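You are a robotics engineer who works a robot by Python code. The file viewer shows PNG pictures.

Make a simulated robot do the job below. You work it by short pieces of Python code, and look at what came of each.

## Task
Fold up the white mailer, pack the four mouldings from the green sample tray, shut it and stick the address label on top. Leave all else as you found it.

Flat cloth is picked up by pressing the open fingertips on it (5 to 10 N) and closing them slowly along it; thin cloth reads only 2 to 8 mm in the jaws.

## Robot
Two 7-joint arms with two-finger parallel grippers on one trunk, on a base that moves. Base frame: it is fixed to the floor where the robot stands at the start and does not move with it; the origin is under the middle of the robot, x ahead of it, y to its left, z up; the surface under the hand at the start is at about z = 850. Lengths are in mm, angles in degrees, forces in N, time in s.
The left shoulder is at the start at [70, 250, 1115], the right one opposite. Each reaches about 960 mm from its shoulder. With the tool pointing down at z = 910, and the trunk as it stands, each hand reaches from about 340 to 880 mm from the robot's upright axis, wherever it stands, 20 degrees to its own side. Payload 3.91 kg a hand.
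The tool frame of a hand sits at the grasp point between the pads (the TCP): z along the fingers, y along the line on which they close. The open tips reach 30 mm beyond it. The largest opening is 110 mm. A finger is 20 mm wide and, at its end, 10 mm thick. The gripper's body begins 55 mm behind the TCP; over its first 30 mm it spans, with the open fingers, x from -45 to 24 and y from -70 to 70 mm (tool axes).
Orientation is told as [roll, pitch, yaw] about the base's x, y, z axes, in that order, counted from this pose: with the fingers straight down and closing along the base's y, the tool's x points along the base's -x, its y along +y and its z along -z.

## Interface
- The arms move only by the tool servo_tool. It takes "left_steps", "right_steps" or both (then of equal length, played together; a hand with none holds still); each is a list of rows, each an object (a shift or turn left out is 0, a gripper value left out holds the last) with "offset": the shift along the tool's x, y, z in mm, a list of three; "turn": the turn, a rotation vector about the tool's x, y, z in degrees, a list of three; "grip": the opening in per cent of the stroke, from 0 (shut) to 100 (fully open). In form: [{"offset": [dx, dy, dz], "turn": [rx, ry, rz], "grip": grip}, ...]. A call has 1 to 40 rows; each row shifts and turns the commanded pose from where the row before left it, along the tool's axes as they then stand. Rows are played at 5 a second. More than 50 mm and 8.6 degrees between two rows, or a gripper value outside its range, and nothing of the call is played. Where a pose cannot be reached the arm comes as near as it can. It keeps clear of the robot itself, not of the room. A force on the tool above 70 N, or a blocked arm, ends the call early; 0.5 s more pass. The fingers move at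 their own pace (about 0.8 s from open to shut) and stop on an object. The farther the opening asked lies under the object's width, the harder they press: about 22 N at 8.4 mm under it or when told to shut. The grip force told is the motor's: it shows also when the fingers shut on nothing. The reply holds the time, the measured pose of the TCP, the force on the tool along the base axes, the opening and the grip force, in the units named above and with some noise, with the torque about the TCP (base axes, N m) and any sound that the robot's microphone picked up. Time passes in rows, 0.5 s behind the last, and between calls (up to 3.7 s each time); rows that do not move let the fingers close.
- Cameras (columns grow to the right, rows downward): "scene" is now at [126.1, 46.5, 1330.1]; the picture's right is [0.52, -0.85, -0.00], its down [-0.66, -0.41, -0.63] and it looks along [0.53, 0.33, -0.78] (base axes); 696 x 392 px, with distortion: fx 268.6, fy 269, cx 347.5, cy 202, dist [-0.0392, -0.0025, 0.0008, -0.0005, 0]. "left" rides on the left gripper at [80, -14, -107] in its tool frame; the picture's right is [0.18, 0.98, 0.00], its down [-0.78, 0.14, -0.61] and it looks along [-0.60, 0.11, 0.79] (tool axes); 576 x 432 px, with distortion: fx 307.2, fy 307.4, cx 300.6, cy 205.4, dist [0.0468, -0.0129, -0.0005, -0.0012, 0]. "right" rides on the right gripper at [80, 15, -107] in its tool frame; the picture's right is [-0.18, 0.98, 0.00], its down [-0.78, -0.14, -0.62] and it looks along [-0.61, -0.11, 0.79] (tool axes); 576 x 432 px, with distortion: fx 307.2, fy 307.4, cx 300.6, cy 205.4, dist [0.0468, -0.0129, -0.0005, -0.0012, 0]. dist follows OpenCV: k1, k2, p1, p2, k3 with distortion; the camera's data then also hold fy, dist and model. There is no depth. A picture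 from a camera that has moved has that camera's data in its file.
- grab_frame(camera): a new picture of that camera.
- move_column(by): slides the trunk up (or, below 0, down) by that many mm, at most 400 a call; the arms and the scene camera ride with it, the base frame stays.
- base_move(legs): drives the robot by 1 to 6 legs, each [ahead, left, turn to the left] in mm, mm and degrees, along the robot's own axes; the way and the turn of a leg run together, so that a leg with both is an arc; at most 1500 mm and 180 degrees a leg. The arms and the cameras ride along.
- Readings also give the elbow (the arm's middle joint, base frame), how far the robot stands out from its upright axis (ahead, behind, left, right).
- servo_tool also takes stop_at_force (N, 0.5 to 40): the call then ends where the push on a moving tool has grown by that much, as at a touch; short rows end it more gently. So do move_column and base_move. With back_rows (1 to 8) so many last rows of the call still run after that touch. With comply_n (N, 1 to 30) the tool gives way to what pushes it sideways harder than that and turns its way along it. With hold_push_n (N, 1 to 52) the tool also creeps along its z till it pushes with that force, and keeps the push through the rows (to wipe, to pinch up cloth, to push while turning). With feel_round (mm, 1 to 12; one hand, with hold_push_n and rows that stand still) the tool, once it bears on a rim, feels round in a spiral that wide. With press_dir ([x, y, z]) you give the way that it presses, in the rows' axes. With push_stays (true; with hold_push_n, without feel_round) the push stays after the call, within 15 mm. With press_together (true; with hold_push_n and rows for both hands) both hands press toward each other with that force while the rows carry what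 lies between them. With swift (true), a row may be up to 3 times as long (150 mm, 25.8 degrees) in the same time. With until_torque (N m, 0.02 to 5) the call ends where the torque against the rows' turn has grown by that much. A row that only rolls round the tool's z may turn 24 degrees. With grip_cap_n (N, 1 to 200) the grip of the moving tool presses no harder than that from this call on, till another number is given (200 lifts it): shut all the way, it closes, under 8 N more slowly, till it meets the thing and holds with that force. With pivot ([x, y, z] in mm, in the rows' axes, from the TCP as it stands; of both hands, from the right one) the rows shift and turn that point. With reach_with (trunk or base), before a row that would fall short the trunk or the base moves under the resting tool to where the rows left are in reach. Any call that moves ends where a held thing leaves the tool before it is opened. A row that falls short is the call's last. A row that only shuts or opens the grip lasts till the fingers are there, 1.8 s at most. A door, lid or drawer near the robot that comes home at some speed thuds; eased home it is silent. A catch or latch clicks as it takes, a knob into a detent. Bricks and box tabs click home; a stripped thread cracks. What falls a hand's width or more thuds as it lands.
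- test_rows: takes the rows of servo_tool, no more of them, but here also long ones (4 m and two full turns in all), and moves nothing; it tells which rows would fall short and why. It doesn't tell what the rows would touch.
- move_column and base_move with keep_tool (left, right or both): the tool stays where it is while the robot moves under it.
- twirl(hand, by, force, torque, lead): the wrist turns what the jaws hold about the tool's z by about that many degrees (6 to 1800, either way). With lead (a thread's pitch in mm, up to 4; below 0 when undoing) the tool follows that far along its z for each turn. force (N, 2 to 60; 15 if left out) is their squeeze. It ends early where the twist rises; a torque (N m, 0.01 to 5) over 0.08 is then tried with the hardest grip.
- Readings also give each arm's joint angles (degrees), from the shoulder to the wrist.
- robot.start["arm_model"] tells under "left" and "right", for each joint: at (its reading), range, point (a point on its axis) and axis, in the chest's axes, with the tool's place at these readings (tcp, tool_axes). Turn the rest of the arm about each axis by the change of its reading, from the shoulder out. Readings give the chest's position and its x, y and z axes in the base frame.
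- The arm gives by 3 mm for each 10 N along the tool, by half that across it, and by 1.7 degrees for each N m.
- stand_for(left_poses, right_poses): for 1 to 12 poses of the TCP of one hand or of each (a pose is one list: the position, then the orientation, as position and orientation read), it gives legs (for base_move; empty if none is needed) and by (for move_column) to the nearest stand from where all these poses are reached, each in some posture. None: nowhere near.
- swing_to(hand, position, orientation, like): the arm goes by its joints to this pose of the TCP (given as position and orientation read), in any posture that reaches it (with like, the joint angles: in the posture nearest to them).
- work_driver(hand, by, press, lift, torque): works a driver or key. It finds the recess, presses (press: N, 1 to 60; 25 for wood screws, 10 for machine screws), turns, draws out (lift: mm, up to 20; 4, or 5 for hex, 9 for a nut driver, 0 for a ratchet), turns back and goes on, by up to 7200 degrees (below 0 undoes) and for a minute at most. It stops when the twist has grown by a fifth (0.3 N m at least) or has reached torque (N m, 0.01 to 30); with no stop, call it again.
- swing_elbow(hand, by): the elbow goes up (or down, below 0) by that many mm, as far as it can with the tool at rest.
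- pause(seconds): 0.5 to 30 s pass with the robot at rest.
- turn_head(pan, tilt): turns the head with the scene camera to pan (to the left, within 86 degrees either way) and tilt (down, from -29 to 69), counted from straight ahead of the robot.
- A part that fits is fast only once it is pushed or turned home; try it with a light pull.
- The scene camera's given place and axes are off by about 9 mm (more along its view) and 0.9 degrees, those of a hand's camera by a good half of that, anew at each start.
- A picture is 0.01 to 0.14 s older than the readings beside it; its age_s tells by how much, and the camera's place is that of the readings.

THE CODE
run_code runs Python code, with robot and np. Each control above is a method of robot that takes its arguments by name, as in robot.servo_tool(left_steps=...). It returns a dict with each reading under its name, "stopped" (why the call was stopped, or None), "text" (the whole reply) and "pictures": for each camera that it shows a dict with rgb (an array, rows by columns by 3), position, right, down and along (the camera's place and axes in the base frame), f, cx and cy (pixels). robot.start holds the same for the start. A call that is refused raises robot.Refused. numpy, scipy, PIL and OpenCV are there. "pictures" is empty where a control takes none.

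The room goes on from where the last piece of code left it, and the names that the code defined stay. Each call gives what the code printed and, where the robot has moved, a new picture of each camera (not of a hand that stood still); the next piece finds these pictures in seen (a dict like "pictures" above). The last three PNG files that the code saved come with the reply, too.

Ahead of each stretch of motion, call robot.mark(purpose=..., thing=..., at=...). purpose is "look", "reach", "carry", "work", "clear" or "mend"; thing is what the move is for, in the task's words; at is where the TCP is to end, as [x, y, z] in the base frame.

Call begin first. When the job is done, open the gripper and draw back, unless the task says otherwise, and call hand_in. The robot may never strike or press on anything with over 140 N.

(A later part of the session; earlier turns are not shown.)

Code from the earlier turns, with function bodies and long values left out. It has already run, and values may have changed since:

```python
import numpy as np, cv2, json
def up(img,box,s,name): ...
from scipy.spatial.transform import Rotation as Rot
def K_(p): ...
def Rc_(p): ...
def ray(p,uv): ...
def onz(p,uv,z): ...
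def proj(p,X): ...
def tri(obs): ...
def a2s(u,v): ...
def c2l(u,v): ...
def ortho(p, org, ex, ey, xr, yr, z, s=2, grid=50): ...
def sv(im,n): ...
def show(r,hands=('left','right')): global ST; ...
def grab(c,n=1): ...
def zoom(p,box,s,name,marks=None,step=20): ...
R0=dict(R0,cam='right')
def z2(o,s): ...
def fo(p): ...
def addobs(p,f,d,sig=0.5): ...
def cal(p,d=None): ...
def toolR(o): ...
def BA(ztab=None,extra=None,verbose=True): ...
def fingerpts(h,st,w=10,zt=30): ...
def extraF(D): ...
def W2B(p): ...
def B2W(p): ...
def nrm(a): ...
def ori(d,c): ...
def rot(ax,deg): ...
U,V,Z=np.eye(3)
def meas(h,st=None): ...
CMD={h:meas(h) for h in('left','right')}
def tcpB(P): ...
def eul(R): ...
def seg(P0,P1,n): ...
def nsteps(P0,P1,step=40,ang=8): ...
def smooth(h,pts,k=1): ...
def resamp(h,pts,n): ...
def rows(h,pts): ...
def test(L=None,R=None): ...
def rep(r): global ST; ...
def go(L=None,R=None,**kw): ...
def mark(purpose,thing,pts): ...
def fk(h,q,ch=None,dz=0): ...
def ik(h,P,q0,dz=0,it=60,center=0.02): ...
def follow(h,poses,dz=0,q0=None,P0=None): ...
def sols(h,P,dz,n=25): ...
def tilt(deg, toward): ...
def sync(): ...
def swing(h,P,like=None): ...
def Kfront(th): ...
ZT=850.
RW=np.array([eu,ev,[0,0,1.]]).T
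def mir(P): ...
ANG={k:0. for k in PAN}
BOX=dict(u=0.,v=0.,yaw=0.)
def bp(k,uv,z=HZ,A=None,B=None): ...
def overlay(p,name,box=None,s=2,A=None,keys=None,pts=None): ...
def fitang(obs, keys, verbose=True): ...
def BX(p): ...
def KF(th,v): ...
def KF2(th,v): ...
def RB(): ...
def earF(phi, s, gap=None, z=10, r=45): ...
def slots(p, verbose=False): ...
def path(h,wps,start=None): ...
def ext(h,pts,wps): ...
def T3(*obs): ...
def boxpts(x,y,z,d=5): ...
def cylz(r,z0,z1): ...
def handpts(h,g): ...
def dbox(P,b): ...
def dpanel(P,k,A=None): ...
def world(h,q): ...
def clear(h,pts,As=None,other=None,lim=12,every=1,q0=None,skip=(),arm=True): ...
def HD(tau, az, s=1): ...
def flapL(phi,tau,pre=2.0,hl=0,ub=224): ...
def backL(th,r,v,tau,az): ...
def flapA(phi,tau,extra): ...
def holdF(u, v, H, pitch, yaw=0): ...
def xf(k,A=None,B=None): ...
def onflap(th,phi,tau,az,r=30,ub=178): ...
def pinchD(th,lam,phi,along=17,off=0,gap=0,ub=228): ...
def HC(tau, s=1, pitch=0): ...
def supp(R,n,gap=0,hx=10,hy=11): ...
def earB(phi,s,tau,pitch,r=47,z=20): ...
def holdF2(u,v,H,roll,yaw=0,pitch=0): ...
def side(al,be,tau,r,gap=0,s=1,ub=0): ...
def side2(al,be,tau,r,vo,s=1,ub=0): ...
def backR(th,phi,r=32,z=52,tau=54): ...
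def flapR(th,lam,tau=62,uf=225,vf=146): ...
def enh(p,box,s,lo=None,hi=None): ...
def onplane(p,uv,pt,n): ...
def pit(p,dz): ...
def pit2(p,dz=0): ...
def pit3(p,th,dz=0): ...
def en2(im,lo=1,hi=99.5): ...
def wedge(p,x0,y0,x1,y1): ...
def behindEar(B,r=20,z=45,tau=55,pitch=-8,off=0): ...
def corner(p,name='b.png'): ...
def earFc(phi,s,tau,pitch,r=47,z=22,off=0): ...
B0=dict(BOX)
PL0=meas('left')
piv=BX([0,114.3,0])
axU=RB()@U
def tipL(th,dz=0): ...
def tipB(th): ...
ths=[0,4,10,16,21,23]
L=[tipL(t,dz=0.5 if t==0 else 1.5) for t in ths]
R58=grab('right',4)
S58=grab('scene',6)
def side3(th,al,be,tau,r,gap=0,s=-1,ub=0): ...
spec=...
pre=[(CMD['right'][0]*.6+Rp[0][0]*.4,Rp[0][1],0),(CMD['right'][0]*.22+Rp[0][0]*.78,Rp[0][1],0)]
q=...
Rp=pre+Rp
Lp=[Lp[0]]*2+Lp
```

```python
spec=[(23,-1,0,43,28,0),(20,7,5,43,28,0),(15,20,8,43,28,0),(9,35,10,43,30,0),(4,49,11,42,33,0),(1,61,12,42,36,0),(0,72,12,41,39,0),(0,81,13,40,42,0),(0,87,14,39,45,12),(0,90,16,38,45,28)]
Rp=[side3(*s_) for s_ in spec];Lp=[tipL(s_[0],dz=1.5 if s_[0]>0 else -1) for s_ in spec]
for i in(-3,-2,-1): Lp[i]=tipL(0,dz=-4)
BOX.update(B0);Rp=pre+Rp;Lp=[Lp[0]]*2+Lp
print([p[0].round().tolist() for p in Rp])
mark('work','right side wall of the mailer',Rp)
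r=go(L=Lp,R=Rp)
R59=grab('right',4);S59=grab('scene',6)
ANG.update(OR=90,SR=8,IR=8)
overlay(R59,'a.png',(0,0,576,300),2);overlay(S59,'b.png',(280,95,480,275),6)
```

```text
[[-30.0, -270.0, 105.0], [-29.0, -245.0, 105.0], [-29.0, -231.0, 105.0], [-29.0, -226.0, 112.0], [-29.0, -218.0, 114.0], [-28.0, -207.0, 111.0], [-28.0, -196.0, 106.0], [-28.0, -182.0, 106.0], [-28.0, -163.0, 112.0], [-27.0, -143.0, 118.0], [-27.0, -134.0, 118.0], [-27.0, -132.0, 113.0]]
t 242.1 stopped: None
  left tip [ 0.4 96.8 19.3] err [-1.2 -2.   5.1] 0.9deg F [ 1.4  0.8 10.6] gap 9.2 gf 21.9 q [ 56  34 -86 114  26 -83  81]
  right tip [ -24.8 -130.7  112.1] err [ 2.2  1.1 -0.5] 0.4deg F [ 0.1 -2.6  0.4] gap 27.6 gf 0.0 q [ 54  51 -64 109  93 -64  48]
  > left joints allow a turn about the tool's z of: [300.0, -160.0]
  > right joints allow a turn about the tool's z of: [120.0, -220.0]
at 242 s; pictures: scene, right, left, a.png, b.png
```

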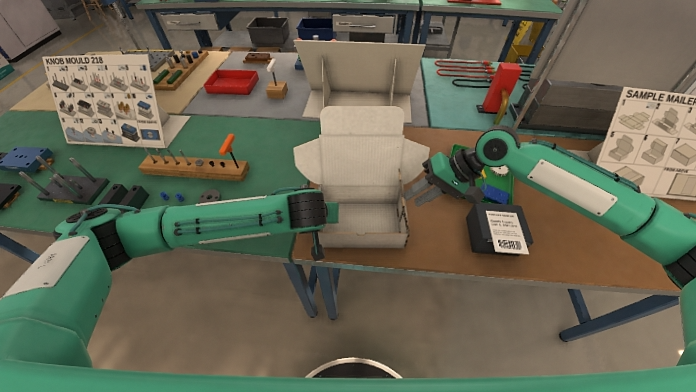

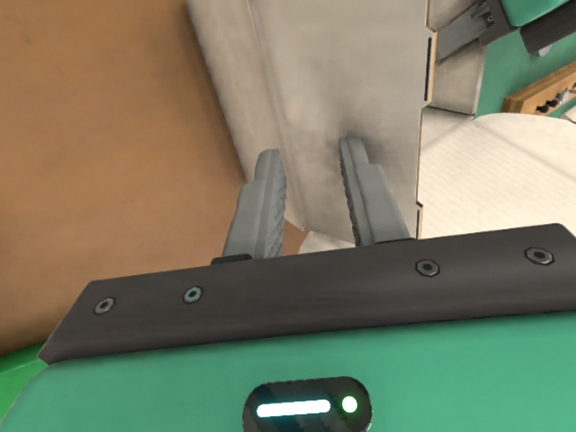

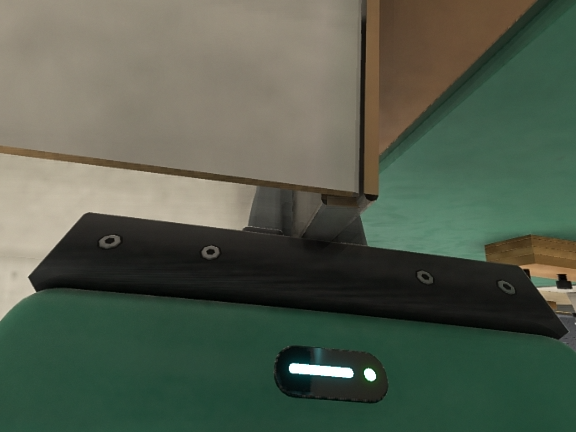

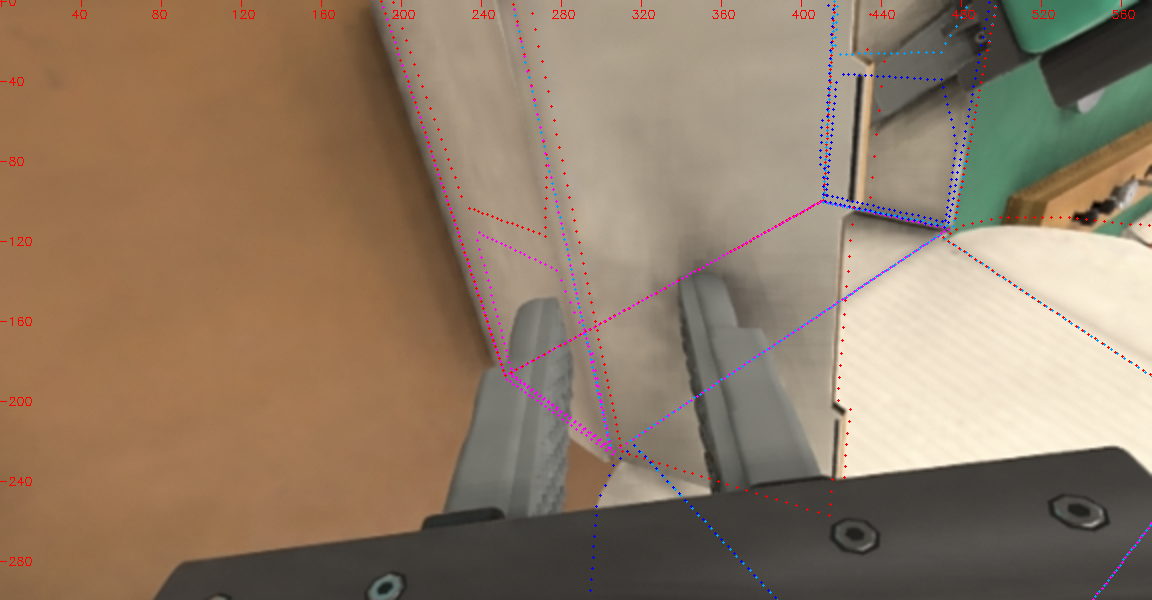

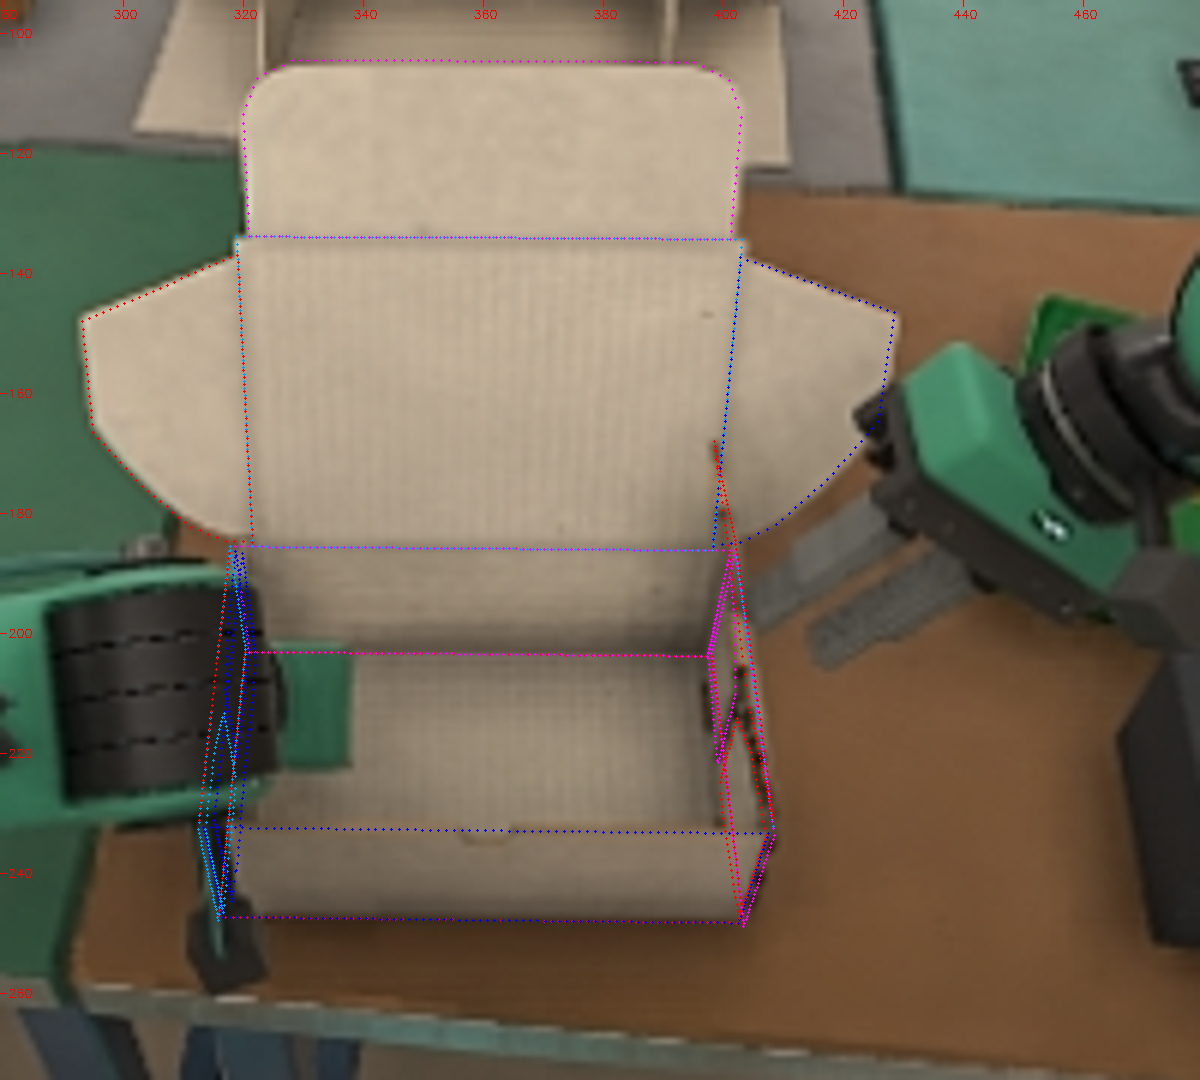

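```python
def side4(be,tau,r,pitch,ub,gap=None,vo=116,s=-1,sh=0.4):
    A=dict(ANG,OR=90.3,SR=be*sh,IR=be*(1-sh));R=HC(tau,s,pitch);vv=s*RB()@V;yo=R[:,1]*np.sign(R[:,1]@vv)
    pad=bp('IR',(ub,s*(195.5+r)),0,A)-10*R[:,0]*min(1,pitch/10);pad[0]=BX([ub,s*110,0])[0]
    if gap is None: gap=((BX([ub,s*vo,0])-pad)@vv)/(yo@vv)
    return (pad+gap/2*yo,R,gap/1.1)
sp1=[(28,38,45,38),(41,38,45,47),(54,37,45,54),(66,34,45,57)]
p1=[side(90.5,be,ta,r_,g_,s=-1) for be,ta,r_,g_ in sp1]
sp2=[(78,29,45,3,2),(90,25,45,7,4),(102,21,46,12,7),(114,18,47,17,10),(126,15,49,22,13),(138,11,51,27,16),(150,7,53,31,19),(161,3,55,34,21),(170,0,56,35,22)]
p2=[side4(*s_,vo=117 if s_[0]<100 else 116) for s_ in sp2]
pts=p1+p2;print([round(p[2]*1.1) for p in pts])
clear('right',pts,As=[dict(OR=90,SR=s_[0]*.35,IR=s_[0]*.65) for s_ in sp1+sp2],lim=10);test(R=pts)
```

```text
[38, 47, 54, 57, 59, 58, 56, 53, 50, 44, 36, 27, 19]
0 [ -27. -125.  106.] q[ 54  50 -65 108  92 -64  49] m36 e0 fing-IR 0
1 [ -27. -120.   97.] q[ 54  49 -65 108  91 -63  49] m36 e0 fing-IR 0
2 [ -27. -107.   94.] q[ 54  47 -66 108  89 -64  51] m36 e0 fing-OR 4, fing-SR 4, fing-IR 0
3 [ -26. -104.   86.] q[ 55  46 -68 107  86 -65  53] m37 e0 fing-OR 3, fing-IR 0
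4 [ -25. -103.   79.] q[ 57  45 -70 109  80 -67  57] m35 e0 fing-OR 4, fing-IR 0
5 [ -22. -103.   72.] q[ 58  44 -72 110  73 -68  60] m34 e0 fing-OR 4, fing-IR 0
6 [ -18. -102.   66.] q[ 58  43 -74 112  64 -69  65] m32 e0 fing-OR 3, fing-IR 1
7 [ -15. -103.   59.] q[ 58  43 -76 114  56 -69  68] m30 e0 fing-OR 3, fing-IR 1
8 [ -12. -104.   51.] q[ 57  42 -78 116  48 -70  71] m28 e0 fing-OR 3, fing-IR 1
9 [  -9. -107.   45.] q[ 57  41 -80 117  39 -73  75] m27 e0 fing-OR 3, fing-IR 1
10 [  -7. -110.   39.] q[ 56  40 -82 117  32 -76  78] m27 e0 fing-OR 3, fing-IR 1
11 [  -6. -115.   34.] q[ 55  38 -83 117  26 -80  81] m27 e0 fing-OR 3, fing-IR 1, body-SR 10, body-IR 10
12 [  -5. -119.   31.] q[ 55  37 -84 117  24 -83  82] m27 e0 fing-OR 3, fing-SR 3, fing-IR 1, body-OR 9, body-SR 6, body-IR 6
13 every row is in reach
at 242 s; pictures: scene
```

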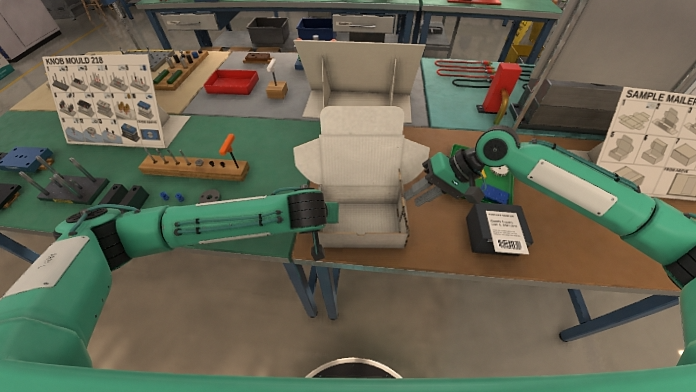

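```python
gs=[38,47,54,58,58,58,58,54,50,44,36,27,19]
pts=[(p[0].copy(),p[1],g_/1.1) for p,g_ in zip(pts,gs)];pts[1][0][1]+=4;pts[1][0][2]+=3
mark('work','right side wall of the mailer',pts)
r=go(R=pts,stop_at_force=15)
R60=grab('right',6);S60=grab('scene',6)
zoom(R60,(200,100,420,260),5,'a.png');zoom(S60,(280,95,480,275),6,'b.png')
```

```text
t 246.9 stopped: stopped in row 13 (right hand): the force on the tool changed by as much as was asked; the commanded pose now lies on the row's line, as far along as the tool got
  left tip [ 1.9 98.8 19.3] err [0.3 0.  5.1] 1.4deg F [0.7 0.6 1.8] gap 9.2 gf 21.8 q [ 56  34 -85 114  26 -83  81]
  right tip [  -4.5 -115.4   37.7] err [0.5 3.2 6.8] 1.4deg F [ 0.3 -0.2  2. ] gap 22.9 gf 10.3 q [ 55  38 -83 119  24 -82  82]
  > right joints allow a turn about the tool's z of: [160.0, -300.0]
  > stopped in row 13 (right hand): the force on the tool changed by as much as was asked; the commanded pose now lies on the row's line, as far along as the tool got
at 247 s; pictures: scene, right, a.png, b.png
```

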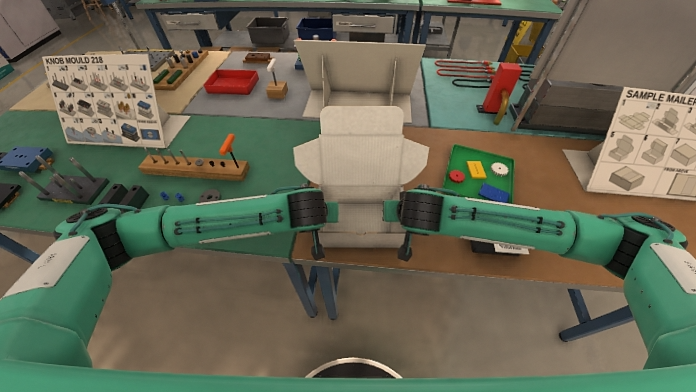

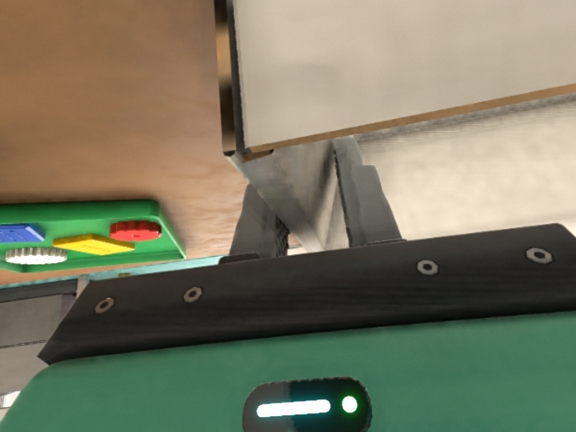

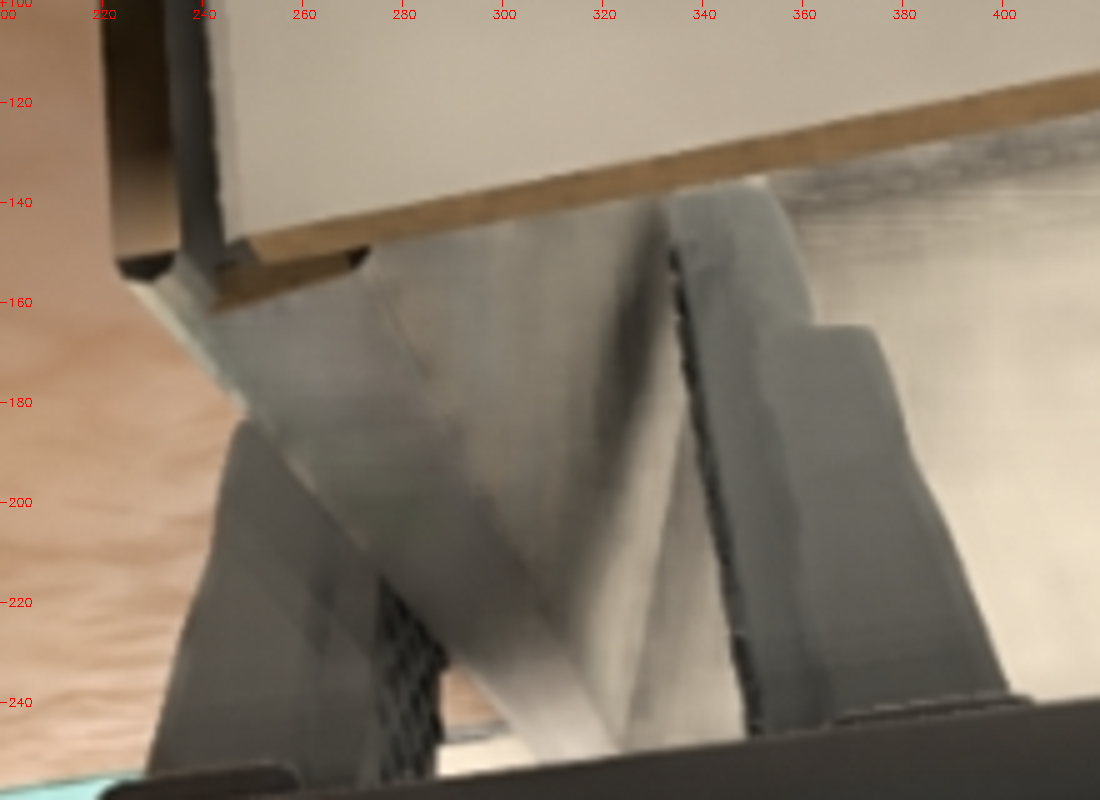

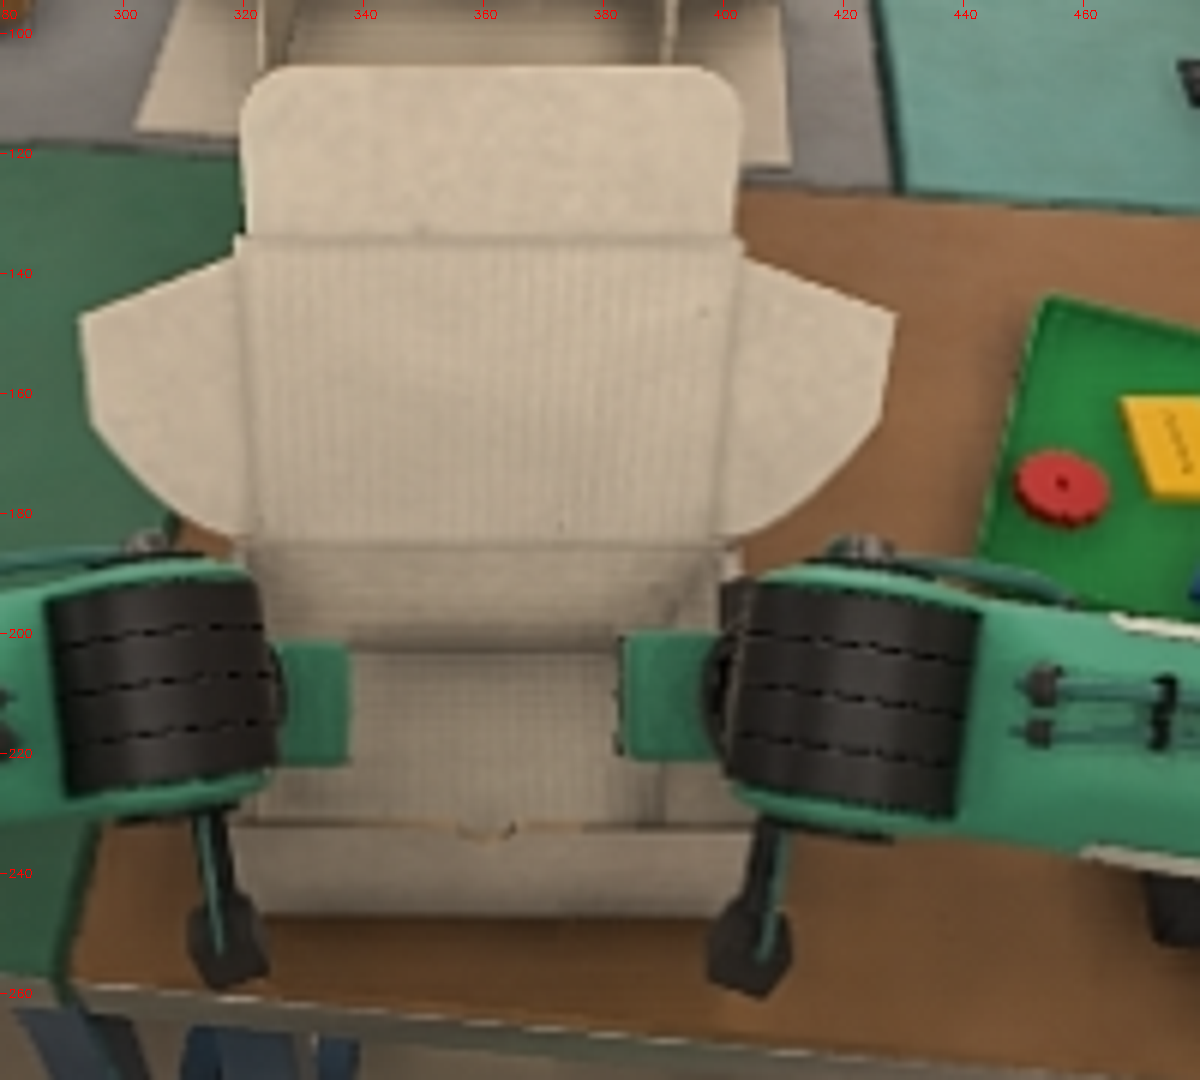

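```python
sync()
Rr=HC(0,-1,35);c1=BX([21,-109.8,29])
p0=CMD['right'][0]
pts=[(p0*.6+c1*.4,HC(1,-1,35),17/1.1),(p0*.2+c1*.8,Rr,10/1.1),(c1,Rr,0),(c1,Rr,0),(c1,Rr,0)]
print(p0,c1)
mark('work','tabs of the right side wall',pts)
r=go(R=pts);print(r['right_wrist_torque'])
R61=grab('right',6);L61=grab('left',3)
zoom(R61,(200,100,420,260),5,'a.png')
```

```text
[  -4.5 -115.4   37.7] [  -5.8 -122.1   29. ]
t 248.0 stopped: None
  left tip [ 1.6 98.8 19.2] err [-0.3 -0.1 -0.1] 0.4deg F [ 1.  -3.5  2.3] gap 9.3 gf 22.6 q [ 56  34 -85 114  26 -83  81]
  right tip [  -5.5 -115.4   38.7] err [0.3 6.7 9.7] 1.9deg F [ 4.3  8.6 18.3] gap 21.8 gf 20.2 q [ 55  38 -83 119  23 -82  82]
  > left_mean force: [2.5, -1.22, 2.45]
  > right_mean force: [-0.17, 10.26, 17.85]
  > right joints allow a turn about the tool's z of: [160.0, -300.0]
[0.58, 0.17, 0.13]
at 248 s; pictures: scene, a.png
```

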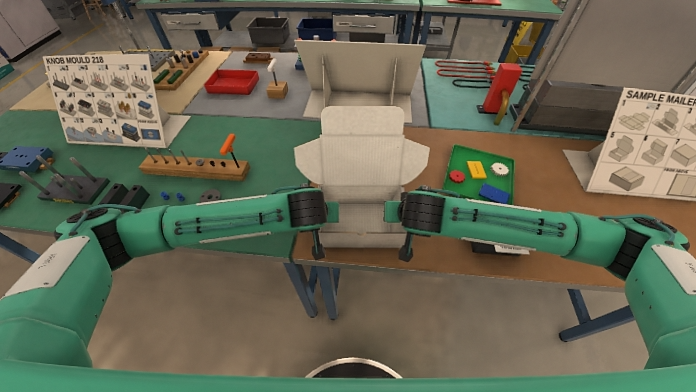

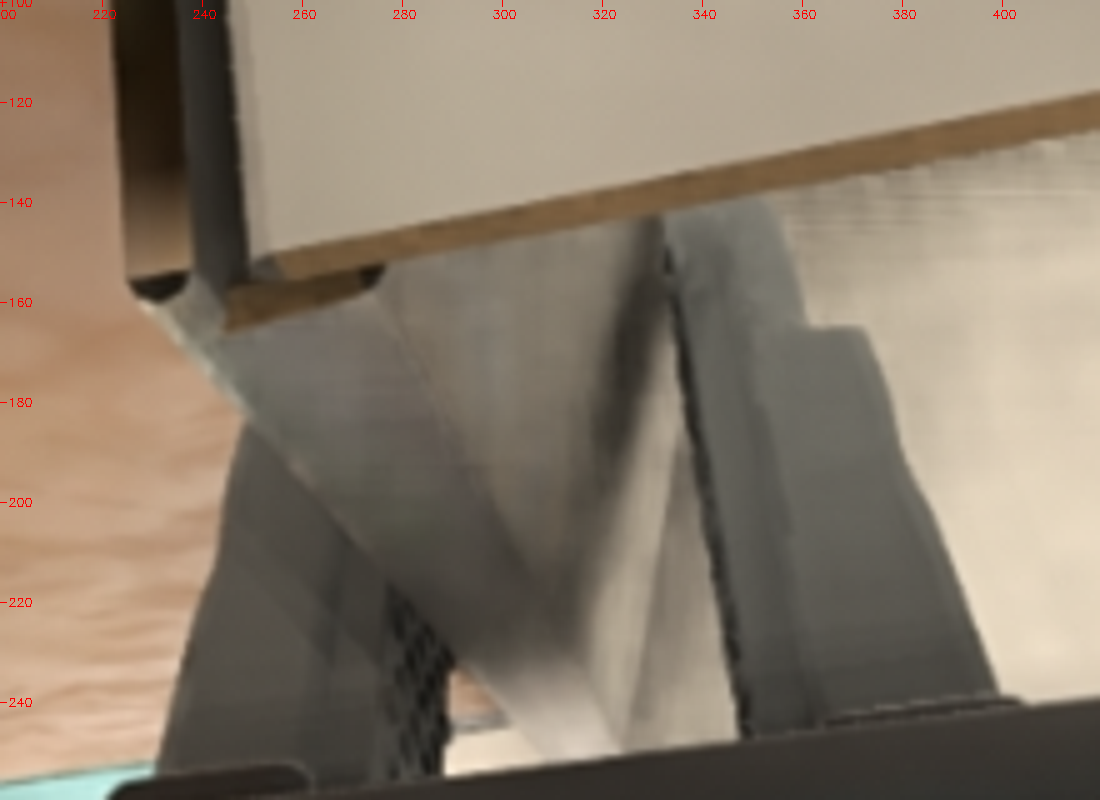

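```python
def rq(ub,vb,z,pitch,gap,tau=0): return (BX([ub,vb,z]),HC(tau,-1,pitch),gap/1.1)
pts=[rq(20,-101,36,33,29),rq(19,-99,28,28,33),rq(17,-97.5,20,23,36),rq(16,-97.5,15.5,20,36),rq(16,-101,15.3,20,26),rq(16,-106,15.6,20,16),rq(16,-110.5,16.2,20,0),rq(16,-111,16.5,20,0),rq(16,-111,16.5,20,0),rq(16,-111,16.5,20,0)]
mark('work','tabs of the right side wall',pts)
r=go(R=pts);print(r['right_wrist_torque'])
R62=grab('right',6)
zoom(R62,(180,0,420,240),4,'a.png')
```

```text
t 250.1 stopped: None
  left tip [ 1.3 98.3 19.2] err [-0.6 -0.5 -0.1] 0.5deg F [-1.1 -0.4  3. ] gap 9.2 gf 22.0 q [ 56  34 -85 114  26 -83  81]
  right tip [ -11.3 -122.    16.3] err [-0.4  1.1 -0.2] 0.3deg F [-0.2  1.7  3. ] gap 8.7 gf 22.3 q [ 57  37 -80 112  42 -84  75]
  > left_mean force: [-0.21, -1.62, 2.13]
  > right_mean force: [-0.65, 2.63, 2.84]
  > right joints allow a turn about the tool's z of: [160.0, -280.0]
[-0.17, 0.14, -0.08]
at 250 s; pictures: scene, right, a.png
```

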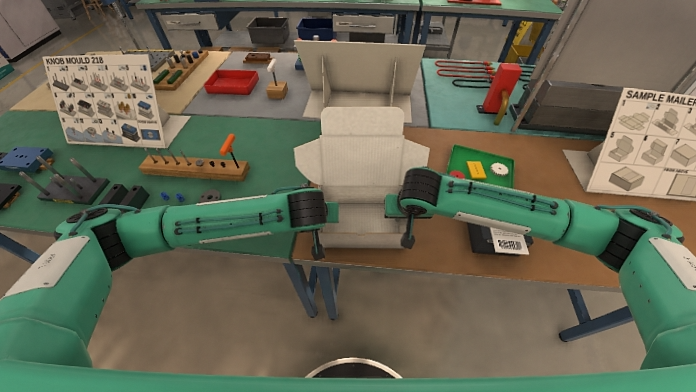

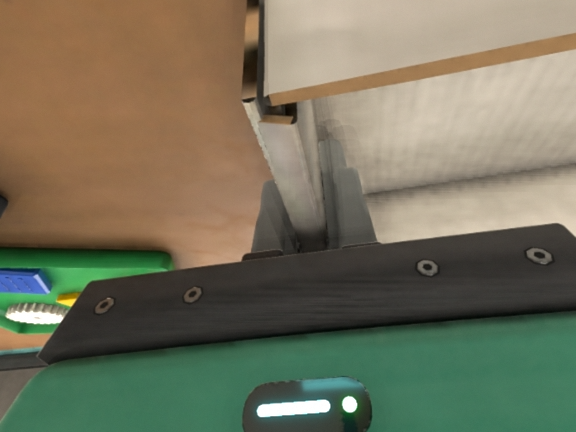

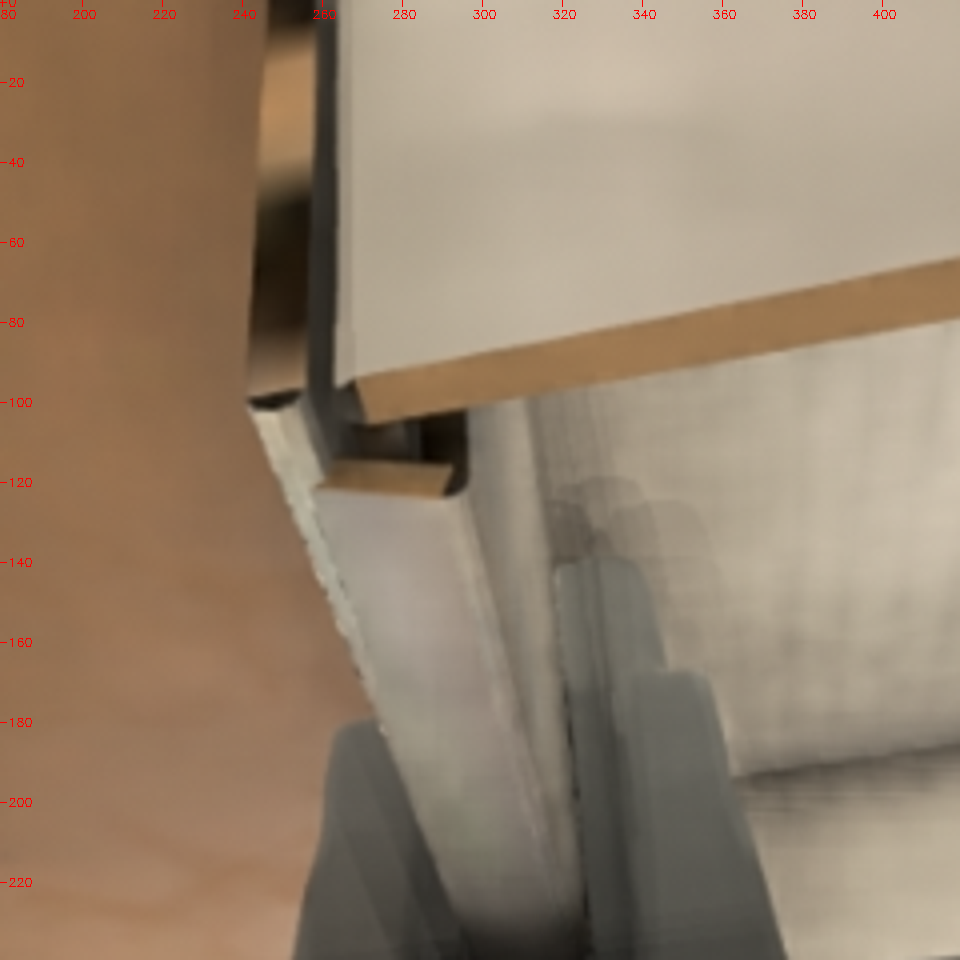

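```python
def rq2(ub,vb,z,pitch,th): return (BX([ub,vb,z]),rot(RB()@U,-th)@HC(0,-1,pitch),0)
pts=[rq2(18,-111,18,26,0.5),rq2(20,-111.3,20.5,31,1),rq2(22,-111.6,20,36,1.6),rq2(22,-112,14,36,2),rq2(22,-112,8,36,2),rq2(22,-112,4,36,2),rq2(22,-112,1,36,2),rq2(22,-112,1,36,2),rq2(22,-112,1,36,2)]
mark('work','tabs of the right side wall',pts)
r=go(R=pts,grip_cap_n=7);print(r['right_wrist_torque'])
R63=grab('right',6)
zoom(R63,(200,130,340,260),7,'a.png')
```

```text
t 252.0 stopped: None
  left tip [-0.3 98.2 18.7] err [-2.1 -0.6 -0.5] 0.9deg F [-1.1 -2.7  1.7] gap 9.2 gf 21.7 q [ 56  34 -85 114  27 -82  81]
  right tip [  -6.6 -123.7   17. ] err [-1.7  0.6 16. ] 2.7deg F [ 3.5 -3.6 44.2] gap 9.8 gf 6.2 q [ 55  38 -84 116  25 -82  81]
  > left_mean force: [0.6, -2.67, 1.29]
  > right_mean force: [5.73, -1.06, 44.48]
  > right joints allow a turn about the tool's z of: [160.0, -300.0]
  > heard: click, click
[-0.78, 1.91, 0.03]
at 252 s; pictures: scene, right, a.png
```

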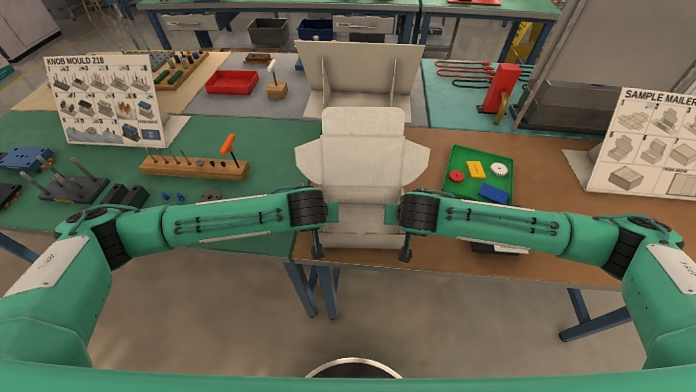

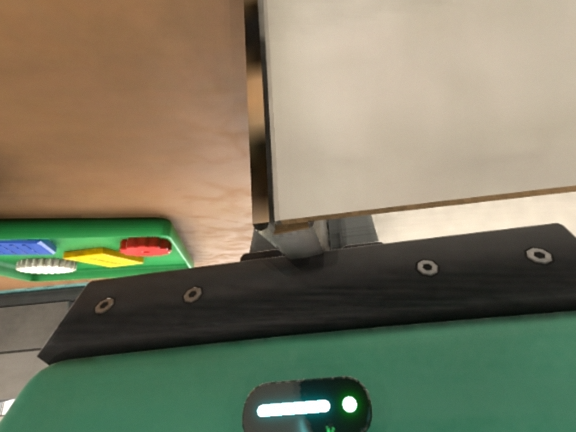

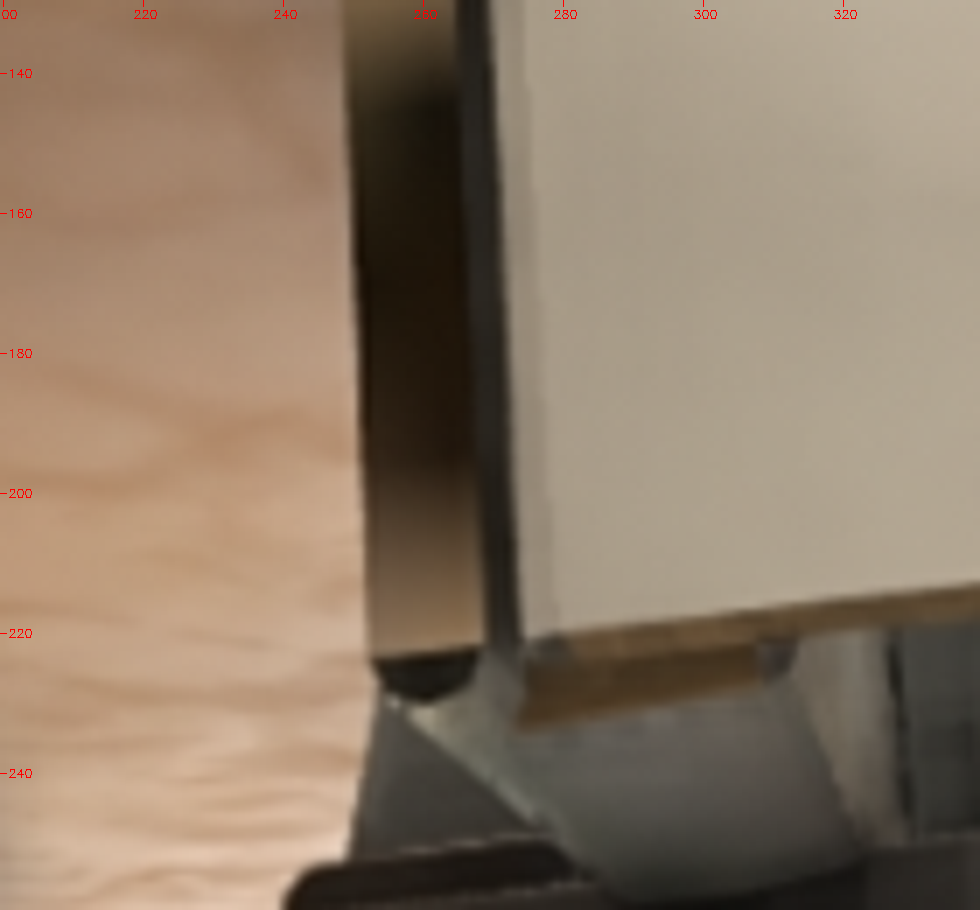

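```python
ANG.update(OR=90,SR=90,IR=90,eFR=90,eBR=90)
S63=grab('scene',10)
zoom(S63,(435,135,525,215),14,'a.png',step=10)
zoom(R63,(0,205,200,290),7,'b.png',step=10)
zoom(R60,(0,190,200,280),7,'c.png',step=10)
```

```text
at 252 s; pictures: a.png, b.png, c.png
```

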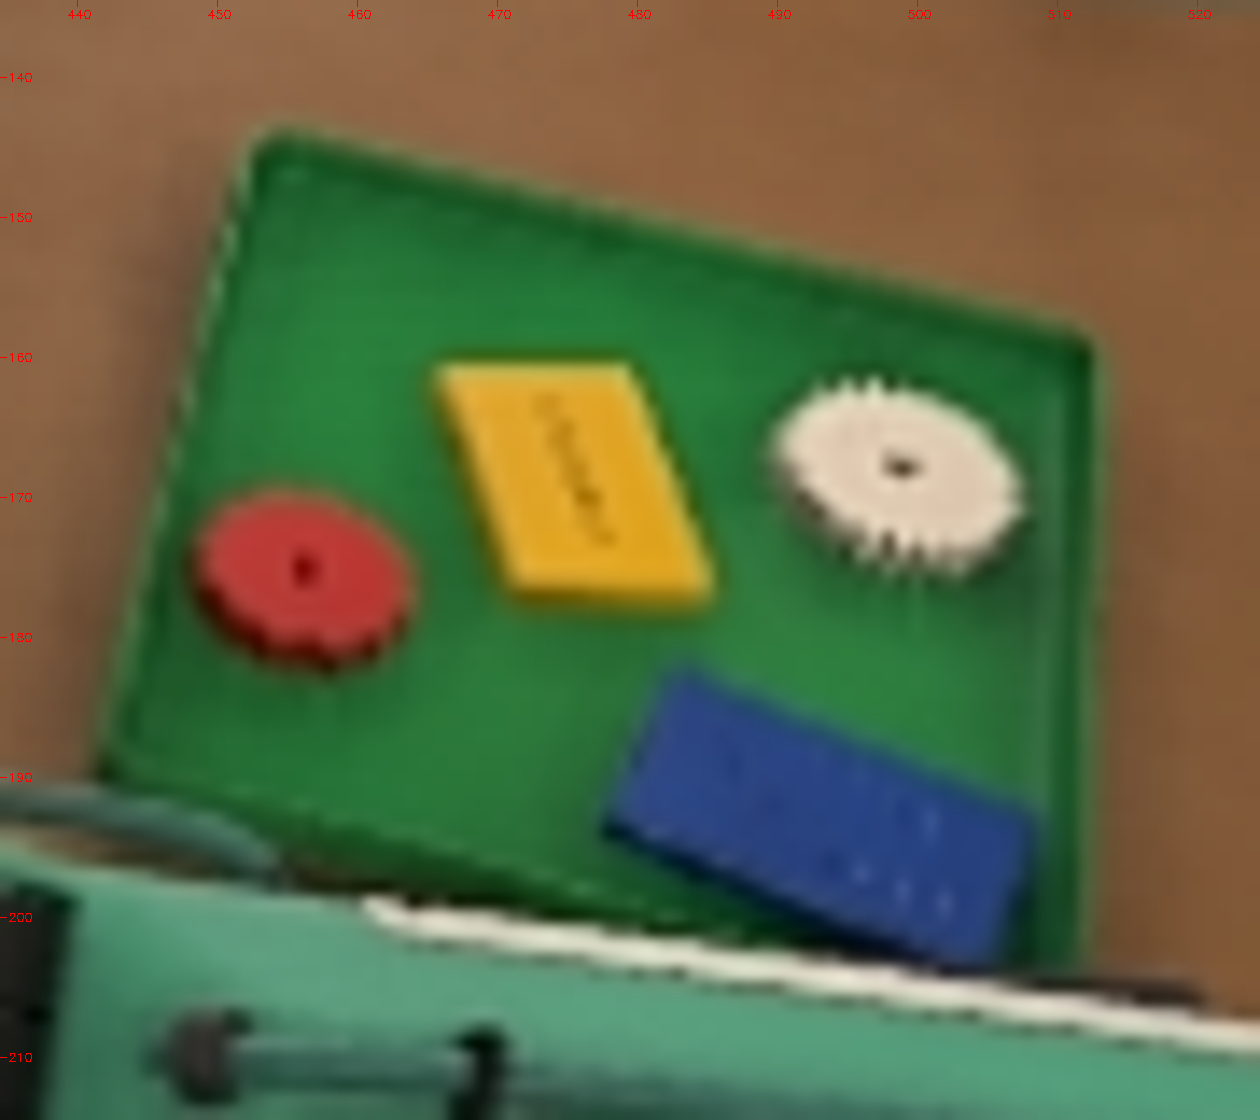

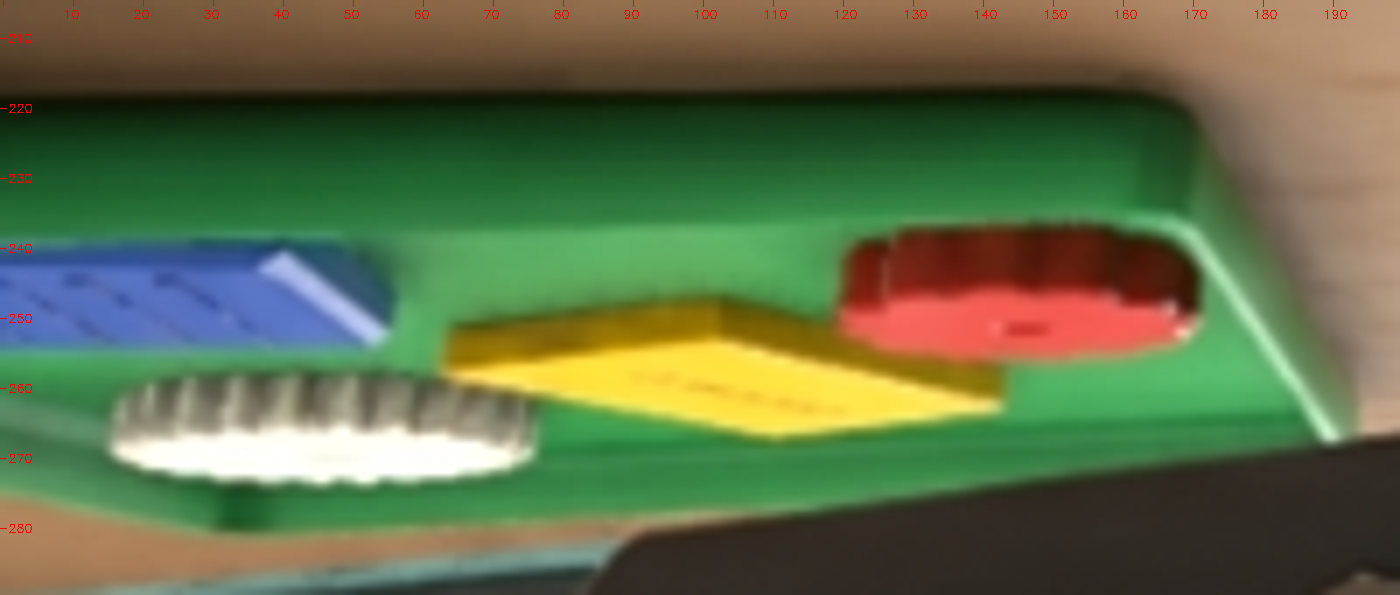

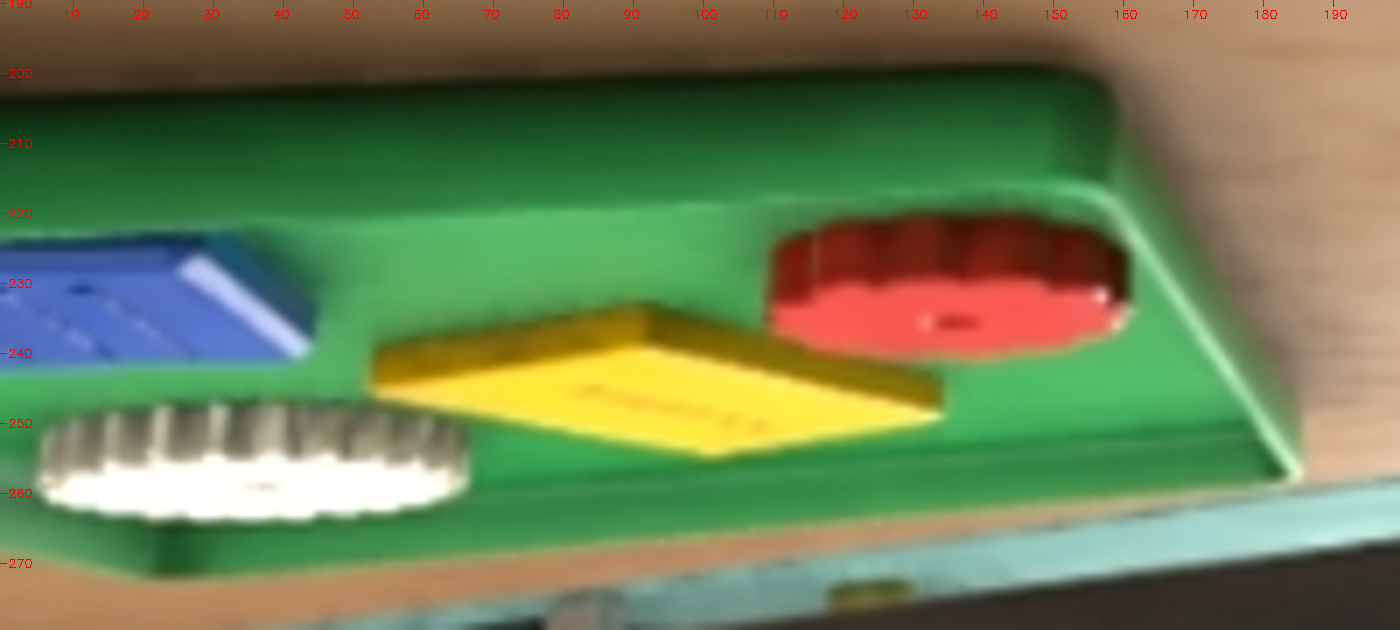

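```python
za=z2((435,135),14);zb=z2((0,205),7);zc=z2((0,190),7)
F_=dict(red=((305,568),(1025,329),(957,322)),white=((900,466),(325,456),(262,487)),
 yNL=((510,588),(715,338),(648,345)),yNR=((716,592),(441,375),(368,390)),yFL=((436,366),(1003,407),(943,416)),yFR=((628,364),(775,438),(712,458)),
 bFL=((680,665),(385,341),(305,353)),bNL=((610,812),(265,265),(183,267)),tNL=((105,750),(1185,222),(1108,192)),tFL=((262,135),(1335,440),(1297,478)),tFR=((1098,338),(230,533),(165,578)))
PT={}
for k,(a_,b_,c_) in F_.items():
    X,e_=T3((S63,za(*a_)),(R63,zb(*b_)),(R60,zc(*c_)));PT[k]=X;print(k,X,e_.round(1))
org=W2B([0,0,0.]);ex=RW@U;ey=RW@V
sv(ortho(cal(S63),org,ex,ey,(0,300),(-560,-240),ZT+12,s=3,grid=50),'a.png')
sv(ortho(cal(R0),org,ex,ey,(0,300),(-560,-240),ZT+12,s=3,grid=50),'b.png')
```

```text
red [ 142.7 -316.7   15.9] 0.2
white [ 175.1 -463.1   14.6] 0.4
yNL [ 139.4 -363.2   12.5] 0.5
yNR [ 139.6 -408.8   12.3] 0.7
yFL [ 209.  -366.1   12.7] 0.6
yFR [ 209.5 -410.9   13.3] 0.4
bFL [ 116.4 -393.8   13. ] 0.6
bNL [  73.6 -365.    14.6] 0.3
tNL [  87.8 -258.6   19.3] 0.4
tFL [ 288.6 -344.2   14.4] 2.1
tFR [ 213.8 -522.8   18. ] 0.3
at 252 s; pictures: a.png, b.png
```

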